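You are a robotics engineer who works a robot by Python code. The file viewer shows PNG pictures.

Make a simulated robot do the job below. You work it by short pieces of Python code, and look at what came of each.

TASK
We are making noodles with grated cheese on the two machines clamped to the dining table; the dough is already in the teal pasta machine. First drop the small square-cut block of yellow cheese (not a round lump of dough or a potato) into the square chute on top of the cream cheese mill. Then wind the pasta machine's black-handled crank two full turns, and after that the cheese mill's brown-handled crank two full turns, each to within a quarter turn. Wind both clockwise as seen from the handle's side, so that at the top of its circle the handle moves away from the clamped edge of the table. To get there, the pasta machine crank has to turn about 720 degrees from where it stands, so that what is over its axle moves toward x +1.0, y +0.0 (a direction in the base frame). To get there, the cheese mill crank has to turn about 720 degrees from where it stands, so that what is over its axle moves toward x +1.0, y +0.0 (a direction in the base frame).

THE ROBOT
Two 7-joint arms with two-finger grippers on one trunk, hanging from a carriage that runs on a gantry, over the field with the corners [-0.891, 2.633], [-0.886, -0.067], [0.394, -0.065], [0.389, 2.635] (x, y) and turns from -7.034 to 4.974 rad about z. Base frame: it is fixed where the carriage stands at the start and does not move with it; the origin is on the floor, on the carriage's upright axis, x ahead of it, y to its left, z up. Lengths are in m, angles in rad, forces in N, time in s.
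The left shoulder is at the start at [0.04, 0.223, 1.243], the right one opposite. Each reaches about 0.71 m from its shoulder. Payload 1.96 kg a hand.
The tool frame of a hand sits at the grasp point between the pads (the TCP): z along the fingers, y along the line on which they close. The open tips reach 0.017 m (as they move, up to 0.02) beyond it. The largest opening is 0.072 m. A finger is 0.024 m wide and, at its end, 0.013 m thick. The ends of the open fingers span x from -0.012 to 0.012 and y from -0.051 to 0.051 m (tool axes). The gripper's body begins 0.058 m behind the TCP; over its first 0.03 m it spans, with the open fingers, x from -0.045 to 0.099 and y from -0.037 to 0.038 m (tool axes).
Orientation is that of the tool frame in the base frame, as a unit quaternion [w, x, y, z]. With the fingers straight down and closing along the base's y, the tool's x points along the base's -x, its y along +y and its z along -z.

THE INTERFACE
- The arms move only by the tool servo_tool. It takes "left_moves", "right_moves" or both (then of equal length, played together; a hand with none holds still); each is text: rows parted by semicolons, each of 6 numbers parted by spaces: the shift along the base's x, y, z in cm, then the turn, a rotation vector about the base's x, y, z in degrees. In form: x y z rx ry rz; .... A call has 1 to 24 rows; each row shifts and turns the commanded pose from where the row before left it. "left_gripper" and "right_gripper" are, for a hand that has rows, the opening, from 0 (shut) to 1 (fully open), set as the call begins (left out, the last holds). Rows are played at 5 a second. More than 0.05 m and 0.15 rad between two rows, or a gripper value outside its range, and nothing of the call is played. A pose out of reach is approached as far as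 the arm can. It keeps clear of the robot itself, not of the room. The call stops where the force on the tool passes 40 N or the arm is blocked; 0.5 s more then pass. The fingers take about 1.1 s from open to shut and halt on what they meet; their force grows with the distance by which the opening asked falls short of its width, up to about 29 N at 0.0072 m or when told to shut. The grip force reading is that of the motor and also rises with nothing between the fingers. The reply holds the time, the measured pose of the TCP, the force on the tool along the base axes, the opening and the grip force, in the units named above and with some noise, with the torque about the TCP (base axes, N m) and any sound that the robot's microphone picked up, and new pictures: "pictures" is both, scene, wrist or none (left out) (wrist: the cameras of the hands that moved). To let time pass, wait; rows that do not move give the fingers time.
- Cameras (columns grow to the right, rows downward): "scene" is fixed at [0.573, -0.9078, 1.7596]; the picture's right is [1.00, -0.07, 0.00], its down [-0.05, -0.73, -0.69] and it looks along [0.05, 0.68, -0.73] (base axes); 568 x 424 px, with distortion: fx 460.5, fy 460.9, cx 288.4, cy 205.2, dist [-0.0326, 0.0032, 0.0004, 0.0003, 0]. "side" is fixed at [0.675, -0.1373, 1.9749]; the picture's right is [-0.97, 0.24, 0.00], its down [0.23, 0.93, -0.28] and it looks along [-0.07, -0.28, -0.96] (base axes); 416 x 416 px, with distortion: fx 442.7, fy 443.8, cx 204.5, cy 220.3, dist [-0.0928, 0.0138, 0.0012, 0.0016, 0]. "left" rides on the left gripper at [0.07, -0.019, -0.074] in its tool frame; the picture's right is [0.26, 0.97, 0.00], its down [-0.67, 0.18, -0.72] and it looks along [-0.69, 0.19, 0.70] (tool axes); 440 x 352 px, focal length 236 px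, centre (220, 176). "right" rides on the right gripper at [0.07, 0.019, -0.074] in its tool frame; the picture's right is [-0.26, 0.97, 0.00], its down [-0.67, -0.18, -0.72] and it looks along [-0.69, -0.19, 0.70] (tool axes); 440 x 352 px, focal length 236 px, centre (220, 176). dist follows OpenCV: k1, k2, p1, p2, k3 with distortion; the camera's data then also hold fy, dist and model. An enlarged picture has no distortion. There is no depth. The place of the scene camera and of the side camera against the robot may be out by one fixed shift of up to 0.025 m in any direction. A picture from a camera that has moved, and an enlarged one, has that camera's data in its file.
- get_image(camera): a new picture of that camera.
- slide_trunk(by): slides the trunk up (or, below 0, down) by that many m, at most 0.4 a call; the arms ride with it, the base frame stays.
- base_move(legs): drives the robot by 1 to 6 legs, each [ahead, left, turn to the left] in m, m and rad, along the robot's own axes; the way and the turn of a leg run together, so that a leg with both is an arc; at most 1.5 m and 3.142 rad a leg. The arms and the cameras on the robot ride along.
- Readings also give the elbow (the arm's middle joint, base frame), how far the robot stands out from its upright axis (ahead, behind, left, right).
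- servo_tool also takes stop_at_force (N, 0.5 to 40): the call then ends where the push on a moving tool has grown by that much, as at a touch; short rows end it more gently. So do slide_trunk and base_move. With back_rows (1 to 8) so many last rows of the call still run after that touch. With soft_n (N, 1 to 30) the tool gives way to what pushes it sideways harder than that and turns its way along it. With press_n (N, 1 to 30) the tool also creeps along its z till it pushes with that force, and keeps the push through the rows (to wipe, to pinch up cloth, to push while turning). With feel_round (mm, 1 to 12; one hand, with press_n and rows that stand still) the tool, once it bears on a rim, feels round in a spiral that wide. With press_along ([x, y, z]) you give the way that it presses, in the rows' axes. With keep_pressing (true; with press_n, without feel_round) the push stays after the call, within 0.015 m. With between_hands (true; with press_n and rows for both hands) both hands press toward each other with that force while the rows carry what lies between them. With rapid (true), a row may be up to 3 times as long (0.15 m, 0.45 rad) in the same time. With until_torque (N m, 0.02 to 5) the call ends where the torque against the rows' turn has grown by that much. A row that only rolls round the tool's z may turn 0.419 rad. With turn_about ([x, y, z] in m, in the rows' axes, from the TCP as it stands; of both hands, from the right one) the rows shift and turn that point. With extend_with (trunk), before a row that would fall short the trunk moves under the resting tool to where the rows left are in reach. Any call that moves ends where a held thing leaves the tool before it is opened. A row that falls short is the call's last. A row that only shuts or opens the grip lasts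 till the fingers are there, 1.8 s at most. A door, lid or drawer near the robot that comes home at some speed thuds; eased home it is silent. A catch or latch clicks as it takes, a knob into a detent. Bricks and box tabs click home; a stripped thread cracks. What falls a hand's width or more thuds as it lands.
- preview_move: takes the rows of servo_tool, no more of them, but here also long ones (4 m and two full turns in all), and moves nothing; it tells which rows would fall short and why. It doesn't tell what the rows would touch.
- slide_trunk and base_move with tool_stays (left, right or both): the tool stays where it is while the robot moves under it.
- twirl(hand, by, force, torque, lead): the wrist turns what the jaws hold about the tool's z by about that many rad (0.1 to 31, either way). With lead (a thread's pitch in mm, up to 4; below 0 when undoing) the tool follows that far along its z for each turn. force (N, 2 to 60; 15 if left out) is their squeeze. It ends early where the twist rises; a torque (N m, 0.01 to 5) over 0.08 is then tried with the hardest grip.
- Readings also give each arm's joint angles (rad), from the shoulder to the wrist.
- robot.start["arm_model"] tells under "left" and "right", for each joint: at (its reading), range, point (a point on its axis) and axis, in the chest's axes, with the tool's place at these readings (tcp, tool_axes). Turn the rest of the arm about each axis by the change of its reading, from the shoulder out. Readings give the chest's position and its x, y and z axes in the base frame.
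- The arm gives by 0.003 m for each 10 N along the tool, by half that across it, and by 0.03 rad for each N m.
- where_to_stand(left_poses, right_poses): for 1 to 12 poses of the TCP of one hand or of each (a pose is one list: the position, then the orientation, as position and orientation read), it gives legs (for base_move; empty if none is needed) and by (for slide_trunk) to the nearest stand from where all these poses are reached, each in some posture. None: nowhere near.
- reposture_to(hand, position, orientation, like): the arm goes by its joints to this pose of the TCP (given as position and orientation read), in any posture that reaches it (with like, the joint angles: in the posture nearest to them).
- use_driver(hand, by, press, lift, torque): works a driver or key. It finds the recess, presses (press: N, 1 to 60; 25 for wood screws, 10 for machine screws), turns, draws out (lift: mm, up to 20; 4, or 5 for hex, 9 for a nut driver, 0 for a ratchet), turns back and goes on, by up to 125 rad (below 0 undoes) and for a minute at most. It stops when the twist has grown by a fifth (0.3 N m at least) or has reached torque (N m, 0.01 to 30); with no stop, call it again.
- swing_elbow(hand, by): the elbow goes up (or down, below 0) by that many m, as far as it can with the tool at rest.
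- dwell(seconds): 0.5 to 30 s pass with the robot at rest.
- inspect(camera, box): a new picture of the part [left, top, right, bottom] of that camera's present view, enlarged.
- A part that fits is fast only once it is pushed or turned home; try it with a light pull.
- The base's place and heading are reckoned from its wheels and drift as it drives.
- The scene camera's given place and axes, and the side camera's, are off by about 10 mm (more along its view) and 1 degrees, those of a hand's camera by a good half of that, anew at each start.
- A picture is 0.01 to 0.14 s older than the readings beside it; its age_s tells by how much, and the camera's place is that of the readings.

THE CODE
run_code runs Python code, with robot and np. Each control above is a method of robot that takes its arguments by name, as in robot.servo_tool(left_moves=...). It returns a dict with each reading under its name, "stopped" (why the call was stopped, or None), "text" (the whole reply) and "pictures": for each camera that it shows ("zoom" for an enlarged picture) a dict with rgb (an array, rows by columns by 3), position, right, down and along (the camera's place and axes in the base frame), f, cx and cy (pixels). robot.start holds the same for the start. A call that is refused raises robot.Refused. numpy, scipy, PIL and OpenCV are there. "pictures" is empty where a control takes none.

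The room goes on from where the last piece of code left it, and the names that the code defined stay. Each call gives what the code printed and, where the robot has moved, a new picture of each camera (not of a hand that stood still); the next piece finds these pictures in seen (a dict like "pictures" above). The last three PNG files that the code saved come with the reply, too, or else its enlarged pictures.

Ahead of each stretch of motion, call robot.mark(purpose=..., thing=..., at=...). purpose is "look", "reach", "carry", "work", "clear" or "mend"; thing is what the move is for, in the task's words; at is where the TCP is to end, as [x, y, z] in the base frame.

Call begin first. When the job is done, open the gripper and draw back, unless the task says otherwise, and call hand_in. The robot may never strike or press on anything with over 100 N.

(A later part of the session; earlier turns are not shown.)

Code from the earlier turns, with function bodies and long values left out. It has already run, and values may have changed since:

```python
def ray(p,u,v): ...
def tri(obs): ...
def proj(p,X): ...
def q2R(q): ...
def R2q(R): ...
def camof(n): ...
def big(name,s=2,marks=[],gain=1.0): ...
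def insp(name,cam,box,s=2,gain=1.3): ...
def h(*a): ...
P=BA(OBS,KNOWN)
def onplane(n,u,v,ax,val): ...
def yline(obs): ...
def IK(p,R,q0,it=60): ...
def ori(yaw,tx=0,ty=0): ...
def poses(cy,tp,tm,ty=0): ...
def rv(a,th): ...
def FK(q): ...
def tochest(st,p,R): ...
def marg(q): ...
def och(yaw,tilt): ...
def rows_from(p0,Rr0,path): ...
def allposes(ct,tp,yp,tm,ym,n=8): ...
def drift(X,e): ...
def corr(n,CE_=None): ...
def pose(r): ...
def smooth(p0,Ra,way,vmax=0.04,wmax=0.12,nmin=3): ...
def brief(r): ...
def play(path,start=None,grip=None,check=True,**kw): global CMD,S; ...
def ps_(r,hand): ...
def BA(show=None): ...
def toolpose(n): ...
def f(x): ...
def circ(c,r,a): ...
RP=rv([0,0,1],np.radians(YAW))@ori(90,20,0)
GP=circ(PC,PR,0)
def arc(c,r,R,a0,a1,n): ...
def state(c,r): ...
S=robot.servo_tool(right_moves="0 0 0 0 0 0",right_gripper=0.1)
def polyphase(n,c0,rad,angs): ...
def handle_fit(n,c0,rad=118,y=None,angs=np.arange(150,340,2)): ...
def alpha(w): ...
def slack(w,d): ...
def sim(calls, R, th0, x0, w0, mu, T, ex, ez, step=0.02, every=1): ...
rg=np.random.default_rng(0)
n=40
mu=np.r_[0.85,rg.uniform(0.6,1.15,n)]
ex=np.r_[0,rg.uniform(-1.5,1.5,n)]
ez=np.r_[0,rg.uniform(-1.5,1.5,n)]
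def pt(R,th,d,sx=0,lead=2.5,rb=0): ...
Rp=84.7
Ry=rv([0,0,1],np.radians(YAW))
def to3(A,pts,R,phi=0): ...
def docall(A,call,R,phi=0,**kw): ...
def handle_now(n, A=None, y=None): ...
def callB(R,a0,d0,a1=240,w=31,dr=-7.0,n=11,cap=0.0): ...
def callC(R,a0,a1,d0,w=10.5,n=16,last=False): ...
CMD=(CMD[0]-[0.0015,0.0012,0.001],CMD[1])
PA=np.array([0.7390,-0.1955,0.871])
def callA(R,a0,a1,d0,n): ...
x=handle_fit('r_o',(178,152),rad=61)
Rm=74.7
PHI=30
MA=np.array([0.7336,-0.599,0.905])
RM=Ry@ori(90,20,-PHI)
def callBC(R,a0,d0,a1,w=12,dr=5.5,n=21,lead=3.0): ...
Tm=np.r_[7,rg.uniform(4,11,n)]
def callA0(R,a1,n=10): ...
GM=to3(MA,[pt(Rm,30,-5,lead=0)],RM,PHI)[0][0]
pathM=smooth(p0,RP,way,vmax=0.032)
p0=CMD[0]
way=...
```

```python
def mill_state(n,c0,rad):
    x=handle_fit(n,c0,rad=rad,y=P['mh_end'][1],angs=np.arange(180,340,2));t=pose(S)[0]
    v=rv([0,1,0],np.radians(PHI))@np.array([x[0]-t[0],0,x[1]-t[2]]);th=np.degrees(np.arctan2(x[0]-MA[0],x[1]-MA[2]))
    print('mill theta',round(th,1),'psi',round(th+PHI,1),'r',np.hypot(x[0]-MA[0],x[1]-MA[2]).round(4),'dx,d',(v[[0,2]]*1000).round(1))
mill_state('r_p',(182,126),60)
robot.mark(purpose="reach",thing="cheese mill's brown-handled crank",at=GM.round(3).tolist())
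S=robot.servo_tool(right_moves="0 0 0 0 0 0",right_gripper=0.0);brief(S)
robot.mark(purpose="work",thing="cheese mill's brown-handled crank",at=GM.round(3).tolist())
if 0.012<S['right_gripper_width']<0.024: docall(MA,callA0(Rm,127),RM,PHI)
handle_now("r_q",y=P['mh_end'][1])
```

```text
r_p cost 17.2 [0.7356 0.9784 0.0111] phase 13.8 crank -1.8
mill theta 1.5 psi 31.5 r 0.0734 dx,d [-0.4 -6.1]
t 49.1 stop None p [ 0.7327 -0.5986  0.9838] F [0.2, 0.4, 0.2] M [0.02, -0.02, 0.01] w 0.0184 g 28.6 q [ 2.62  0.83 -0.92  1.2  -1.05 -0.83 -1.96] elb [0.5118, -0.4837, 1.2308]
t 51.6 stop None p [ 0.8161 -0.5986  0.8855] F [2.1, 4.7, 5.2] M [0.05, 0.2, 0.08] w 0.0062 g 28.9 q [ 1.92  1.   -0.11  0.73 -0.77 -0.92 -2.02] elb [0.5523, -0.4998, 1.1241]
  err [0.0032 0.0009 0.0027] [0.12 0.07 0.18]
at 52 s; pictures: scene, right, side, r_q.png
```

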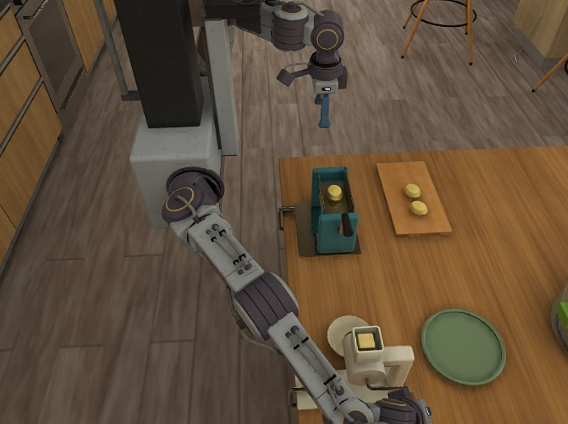

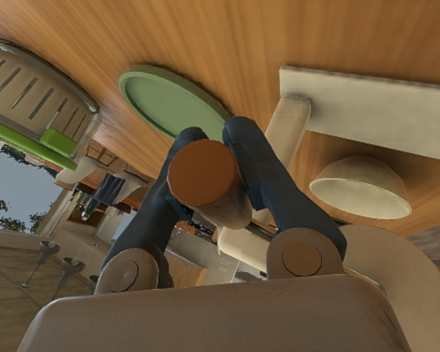

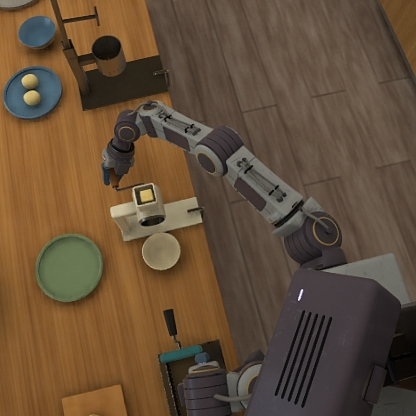

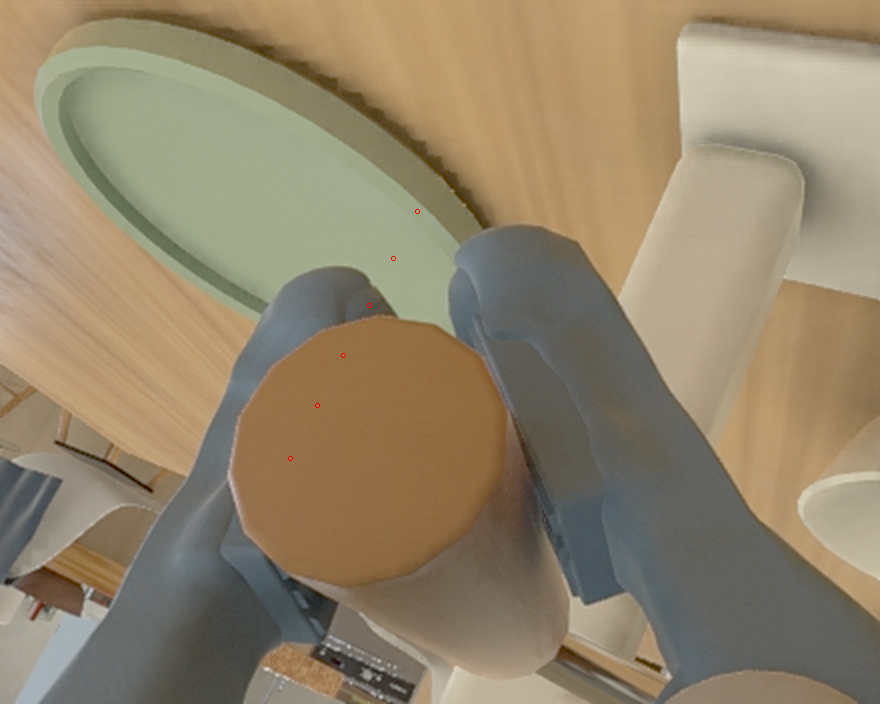

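```python
mill_state('r_q',(184,225),68)
robot.mark(purpose="work",thing="cheese mill's brown-handled crank",at=GM.round(3).tolist())
docall(MA,callBC(Rm,125.5,13,418,w=12,dr=5.0),RM,PHI)
handle_now("r_r",y=P['mh_end'][1])
```

```text
r_q cost 14.9 [0.8111 0.8969 0.011 ] phase 5.5 crank 70.2
mill theta 96.0 psi 126.0 r 0.0779 dx,d [ 1.4 12.4]
t 57.0 stop None p [ 0.7673 -0.5994  0.9726] F [-7.2, 4.5, -3.4] M [-0.02, 0.08, 0.04] w 0.0142 g 8.4 q [ 2.41  0.89 -0.73  0.97 -1.09 -0.85 -1.81] elb [0.5294, -0.4936, 1.202]
  err [-0.0037 -0.0002 -0.0016] [-0.04  0.25  0.08]
at 57 s; pictures: scene, right, side, r_r.png
```

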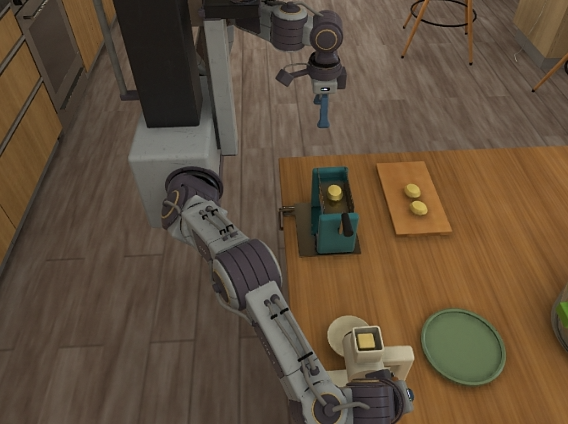

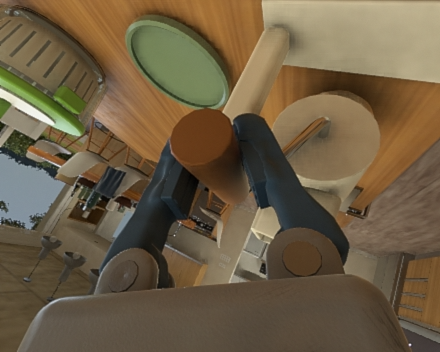

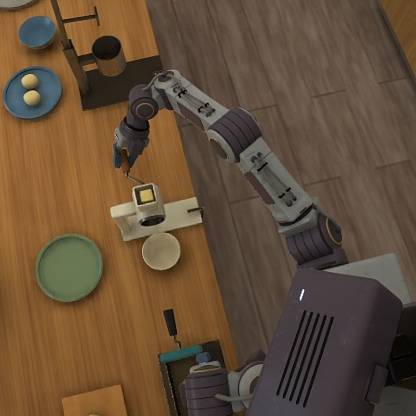

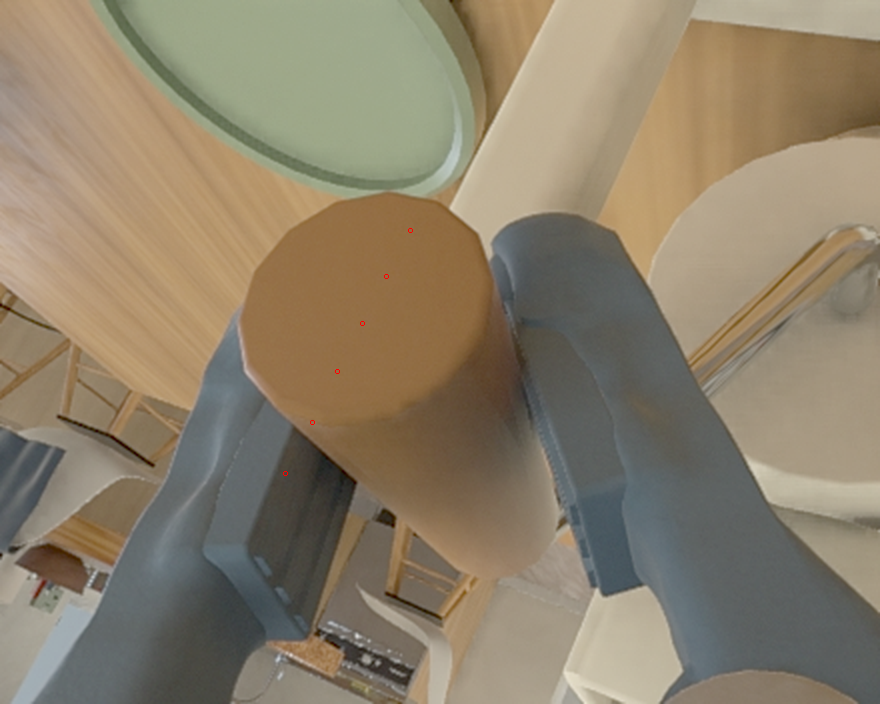

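```python
mill_state('r_r',(184,155),61)
robot.mark(purpose="work",thing="cheese mill's brown-handled crank",at=GM.round(3).tolist())
docall(MA,callA(Rm,417,487,-1.8,7),RM,PHI)
handle_now("r_s",y=P['mh_end'][1]);mill_state('r_s',(184,225),68)
if not S['stopped'] and 0.002<S['right_gripper_width']<0.011:
    docall(MA,callBC(Rm,485.5,13,751.5,w=12,dr=5.0,n=19),RM,PHI)
    handle_now("r_t",y=P['mh_end'][1]);mill_state('r_t',(184,155),61)
```

```text
r_r cost 9.8 [0.7688 0.9705 0.0113] phase 12.7 crank 16.7
mill theta 28.3 psi 58.3 r 0.0743 dx,d [ 0.2 -2.6]
t 59.0 stop None p [ 0.8163 -0.5991  0.888 ] F [2.6, 0.5, 4.7] M [0.1, 0.19, 0.09] w 0.0072 g 21.2 q [ 1.9   1.   -0.14  0.7  -0.85 -0.9  -1.95] elb [0.5547, -0.4985, 1.1208]
  err [0.0034 0.0004 0.0052] [ 0.24 -0.17  0.08]
r_s cost 14.0 [0.8111 0.8968 0.0113] phase 3.9 crank 70.3
mill theta 96.0 psi 126.0 r 0.0779 dx,d [-0.1 10.2]
t 63.9 stop None p [ 0.7349 -0.5975  0.9806] F [-5.0, 3.3, -16.2] M [-0.11, 0.09, 0.02] w 0.0156 g 10.8 q [ 2.52  0.82 -0.94  1.12 -1.18 -0.78 -1.84] elb [0.522, -0.4828, 1.2217]
  err [-0.0025  0.0015 -0.0023] [-0.19  0.43 -0.01]
r_t cost 11.9 [0.7375 0.9788 0.0112] phase 13.5 crank -0.8
mill theta 3.0 psi 33.0 r 0.0739 dx,d [ 1.4 -2.8]
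at 64 s; pictures: scene, right, side, r_s.png, r_t.png
```

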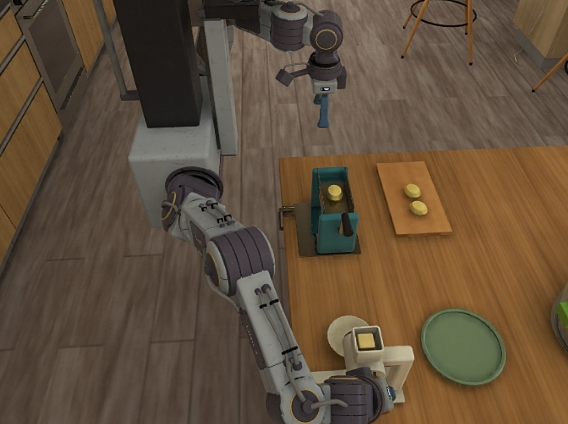

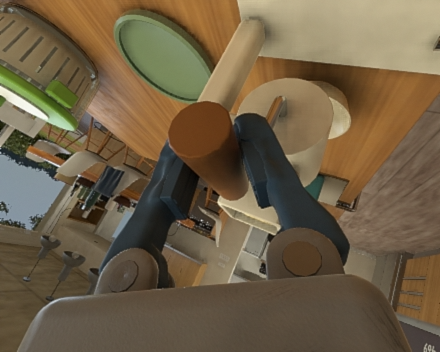

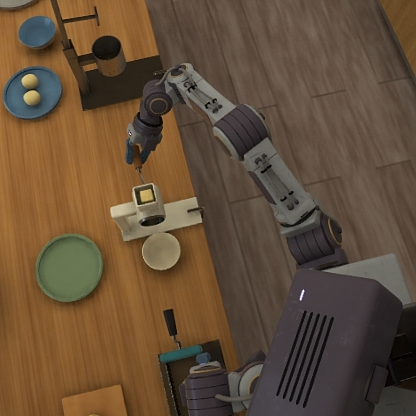

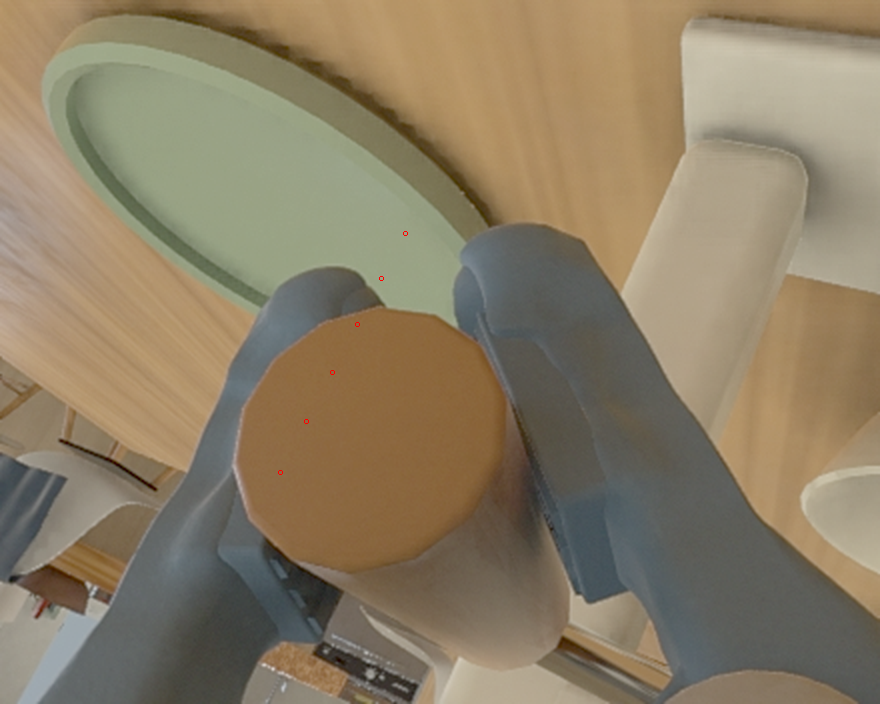

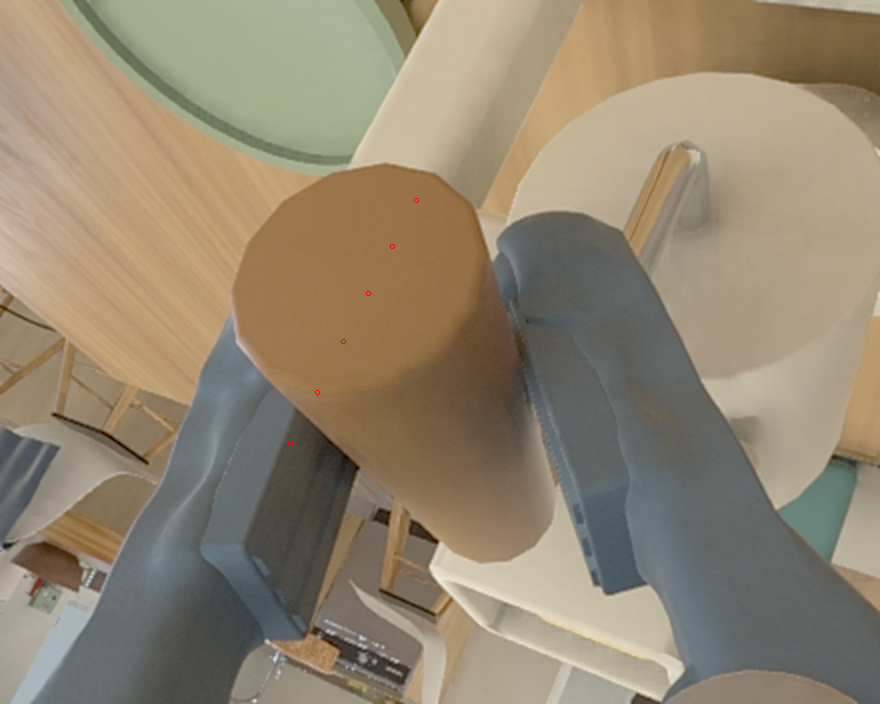

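```python
p0=pose(S)[0];E=np.array([0.63,-0.62,1.065])
path=smooth(p0,RM,[(p0-0.05*RM[:,2],RM),(E,RM)],vmax=0.03)
t=robot.preview_move(right_moves=rows_from(*CMD,path))['text'];print(t)
robot.mark(purpose="clear",thing="cheese mill's brown-handled crank",at=E.tolist())
play([(p0,RM)]*2,start=CMD,grip=1.0,check=False)
if 'every row' in t and S['right_gripper_width']>0.035: play(path,start=CMD,check=False)
insp("sc_z","scene",[270,150,520,424],gain=1.1)
insp("sd_z","side",[0,0,416,416],gain=1.1)
insp("sc_z2","scene",[310,300,434,424],gain=1.0)
```

```text
every row is in reach
t 65.0 stop None p [ 0.7354 -0.5976  0.9806] F [0.2, 0.0, 0.6] M [0.02, -0.01, -0.03] w 0.0719 g 0.1 q [ 2.52  0.82 -0.95  1.13 -1.19 -0.76 -1.86] elb [0.523, -0.4827, 1.2212]
  err [ 0.0005 -0.0001  0.    ] [ 0.05 -0.36  0.17]
t 67.0 stop None p [ 0.6298 -0.6204  1.0644] F [0.0, 0.0, 0.5] M [-0.01, -0.01, 0.01] w 0.0719 g 0.0 q [ 2.97  0.82 -1.34  1.13 -1.45 -1.02 -1.73] elb [0.4453, -0.4839, 1.2604]
  err [-0.0002 -0.0004 -0.0006] [-0.1  -0.2  -0.27]
at 67 s; pictures: scene, right, side, sc_z.png, sd_z.png, sc_z2.png
```

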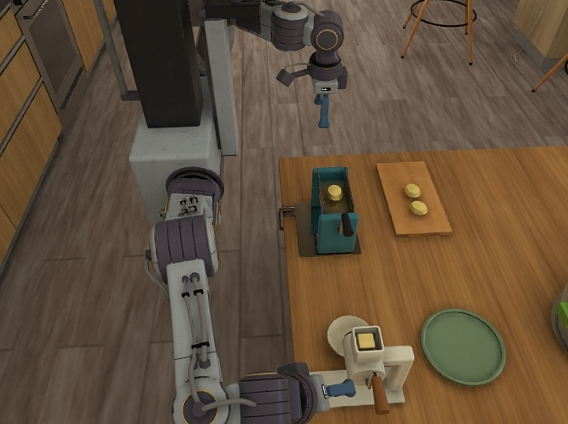

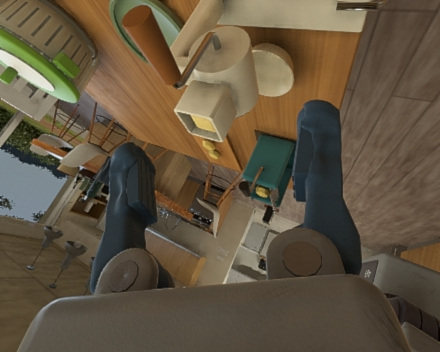

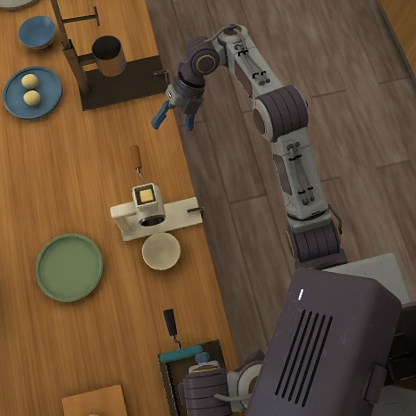

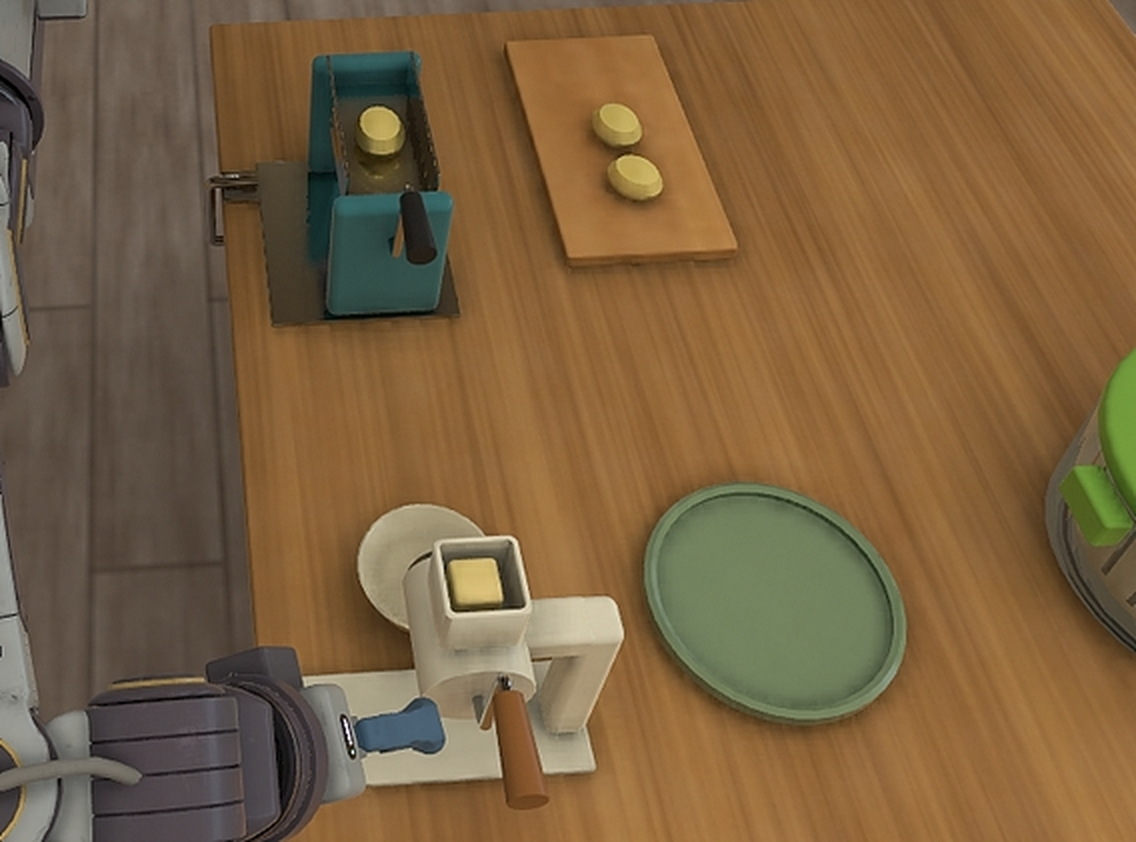

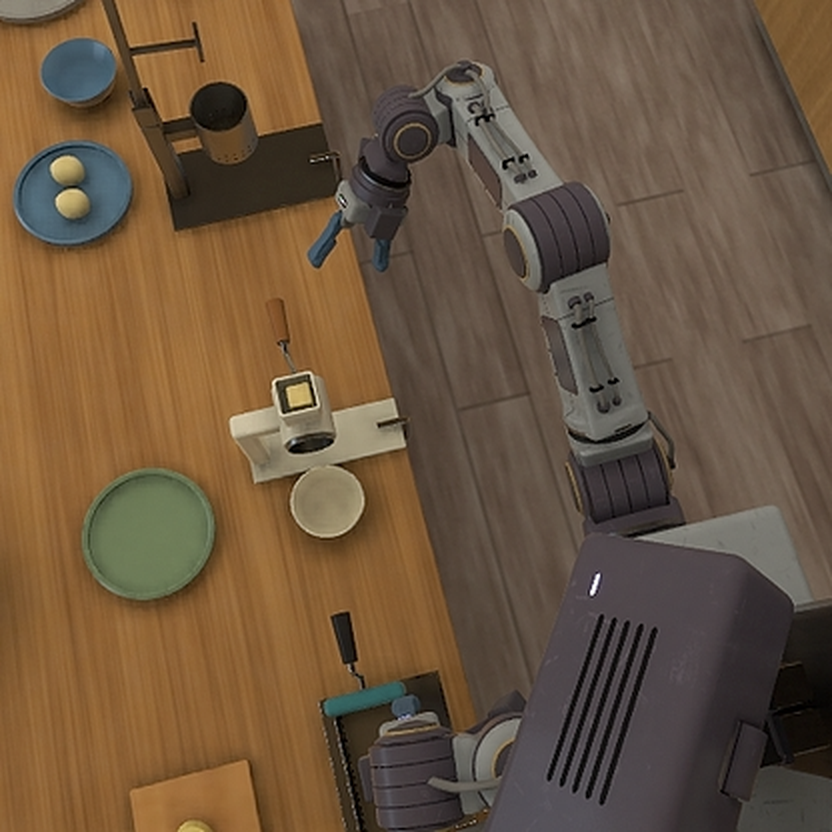

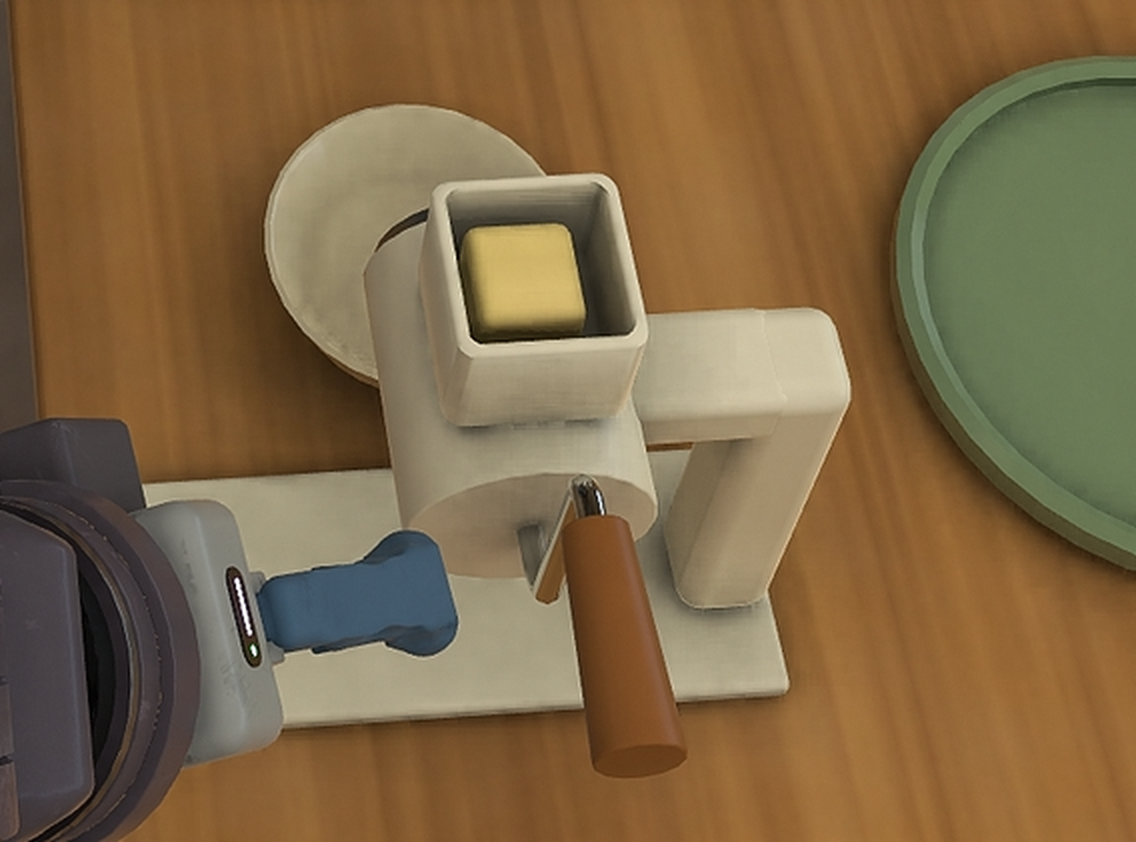

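Request:
hand_in()

```text
Handed in.
```

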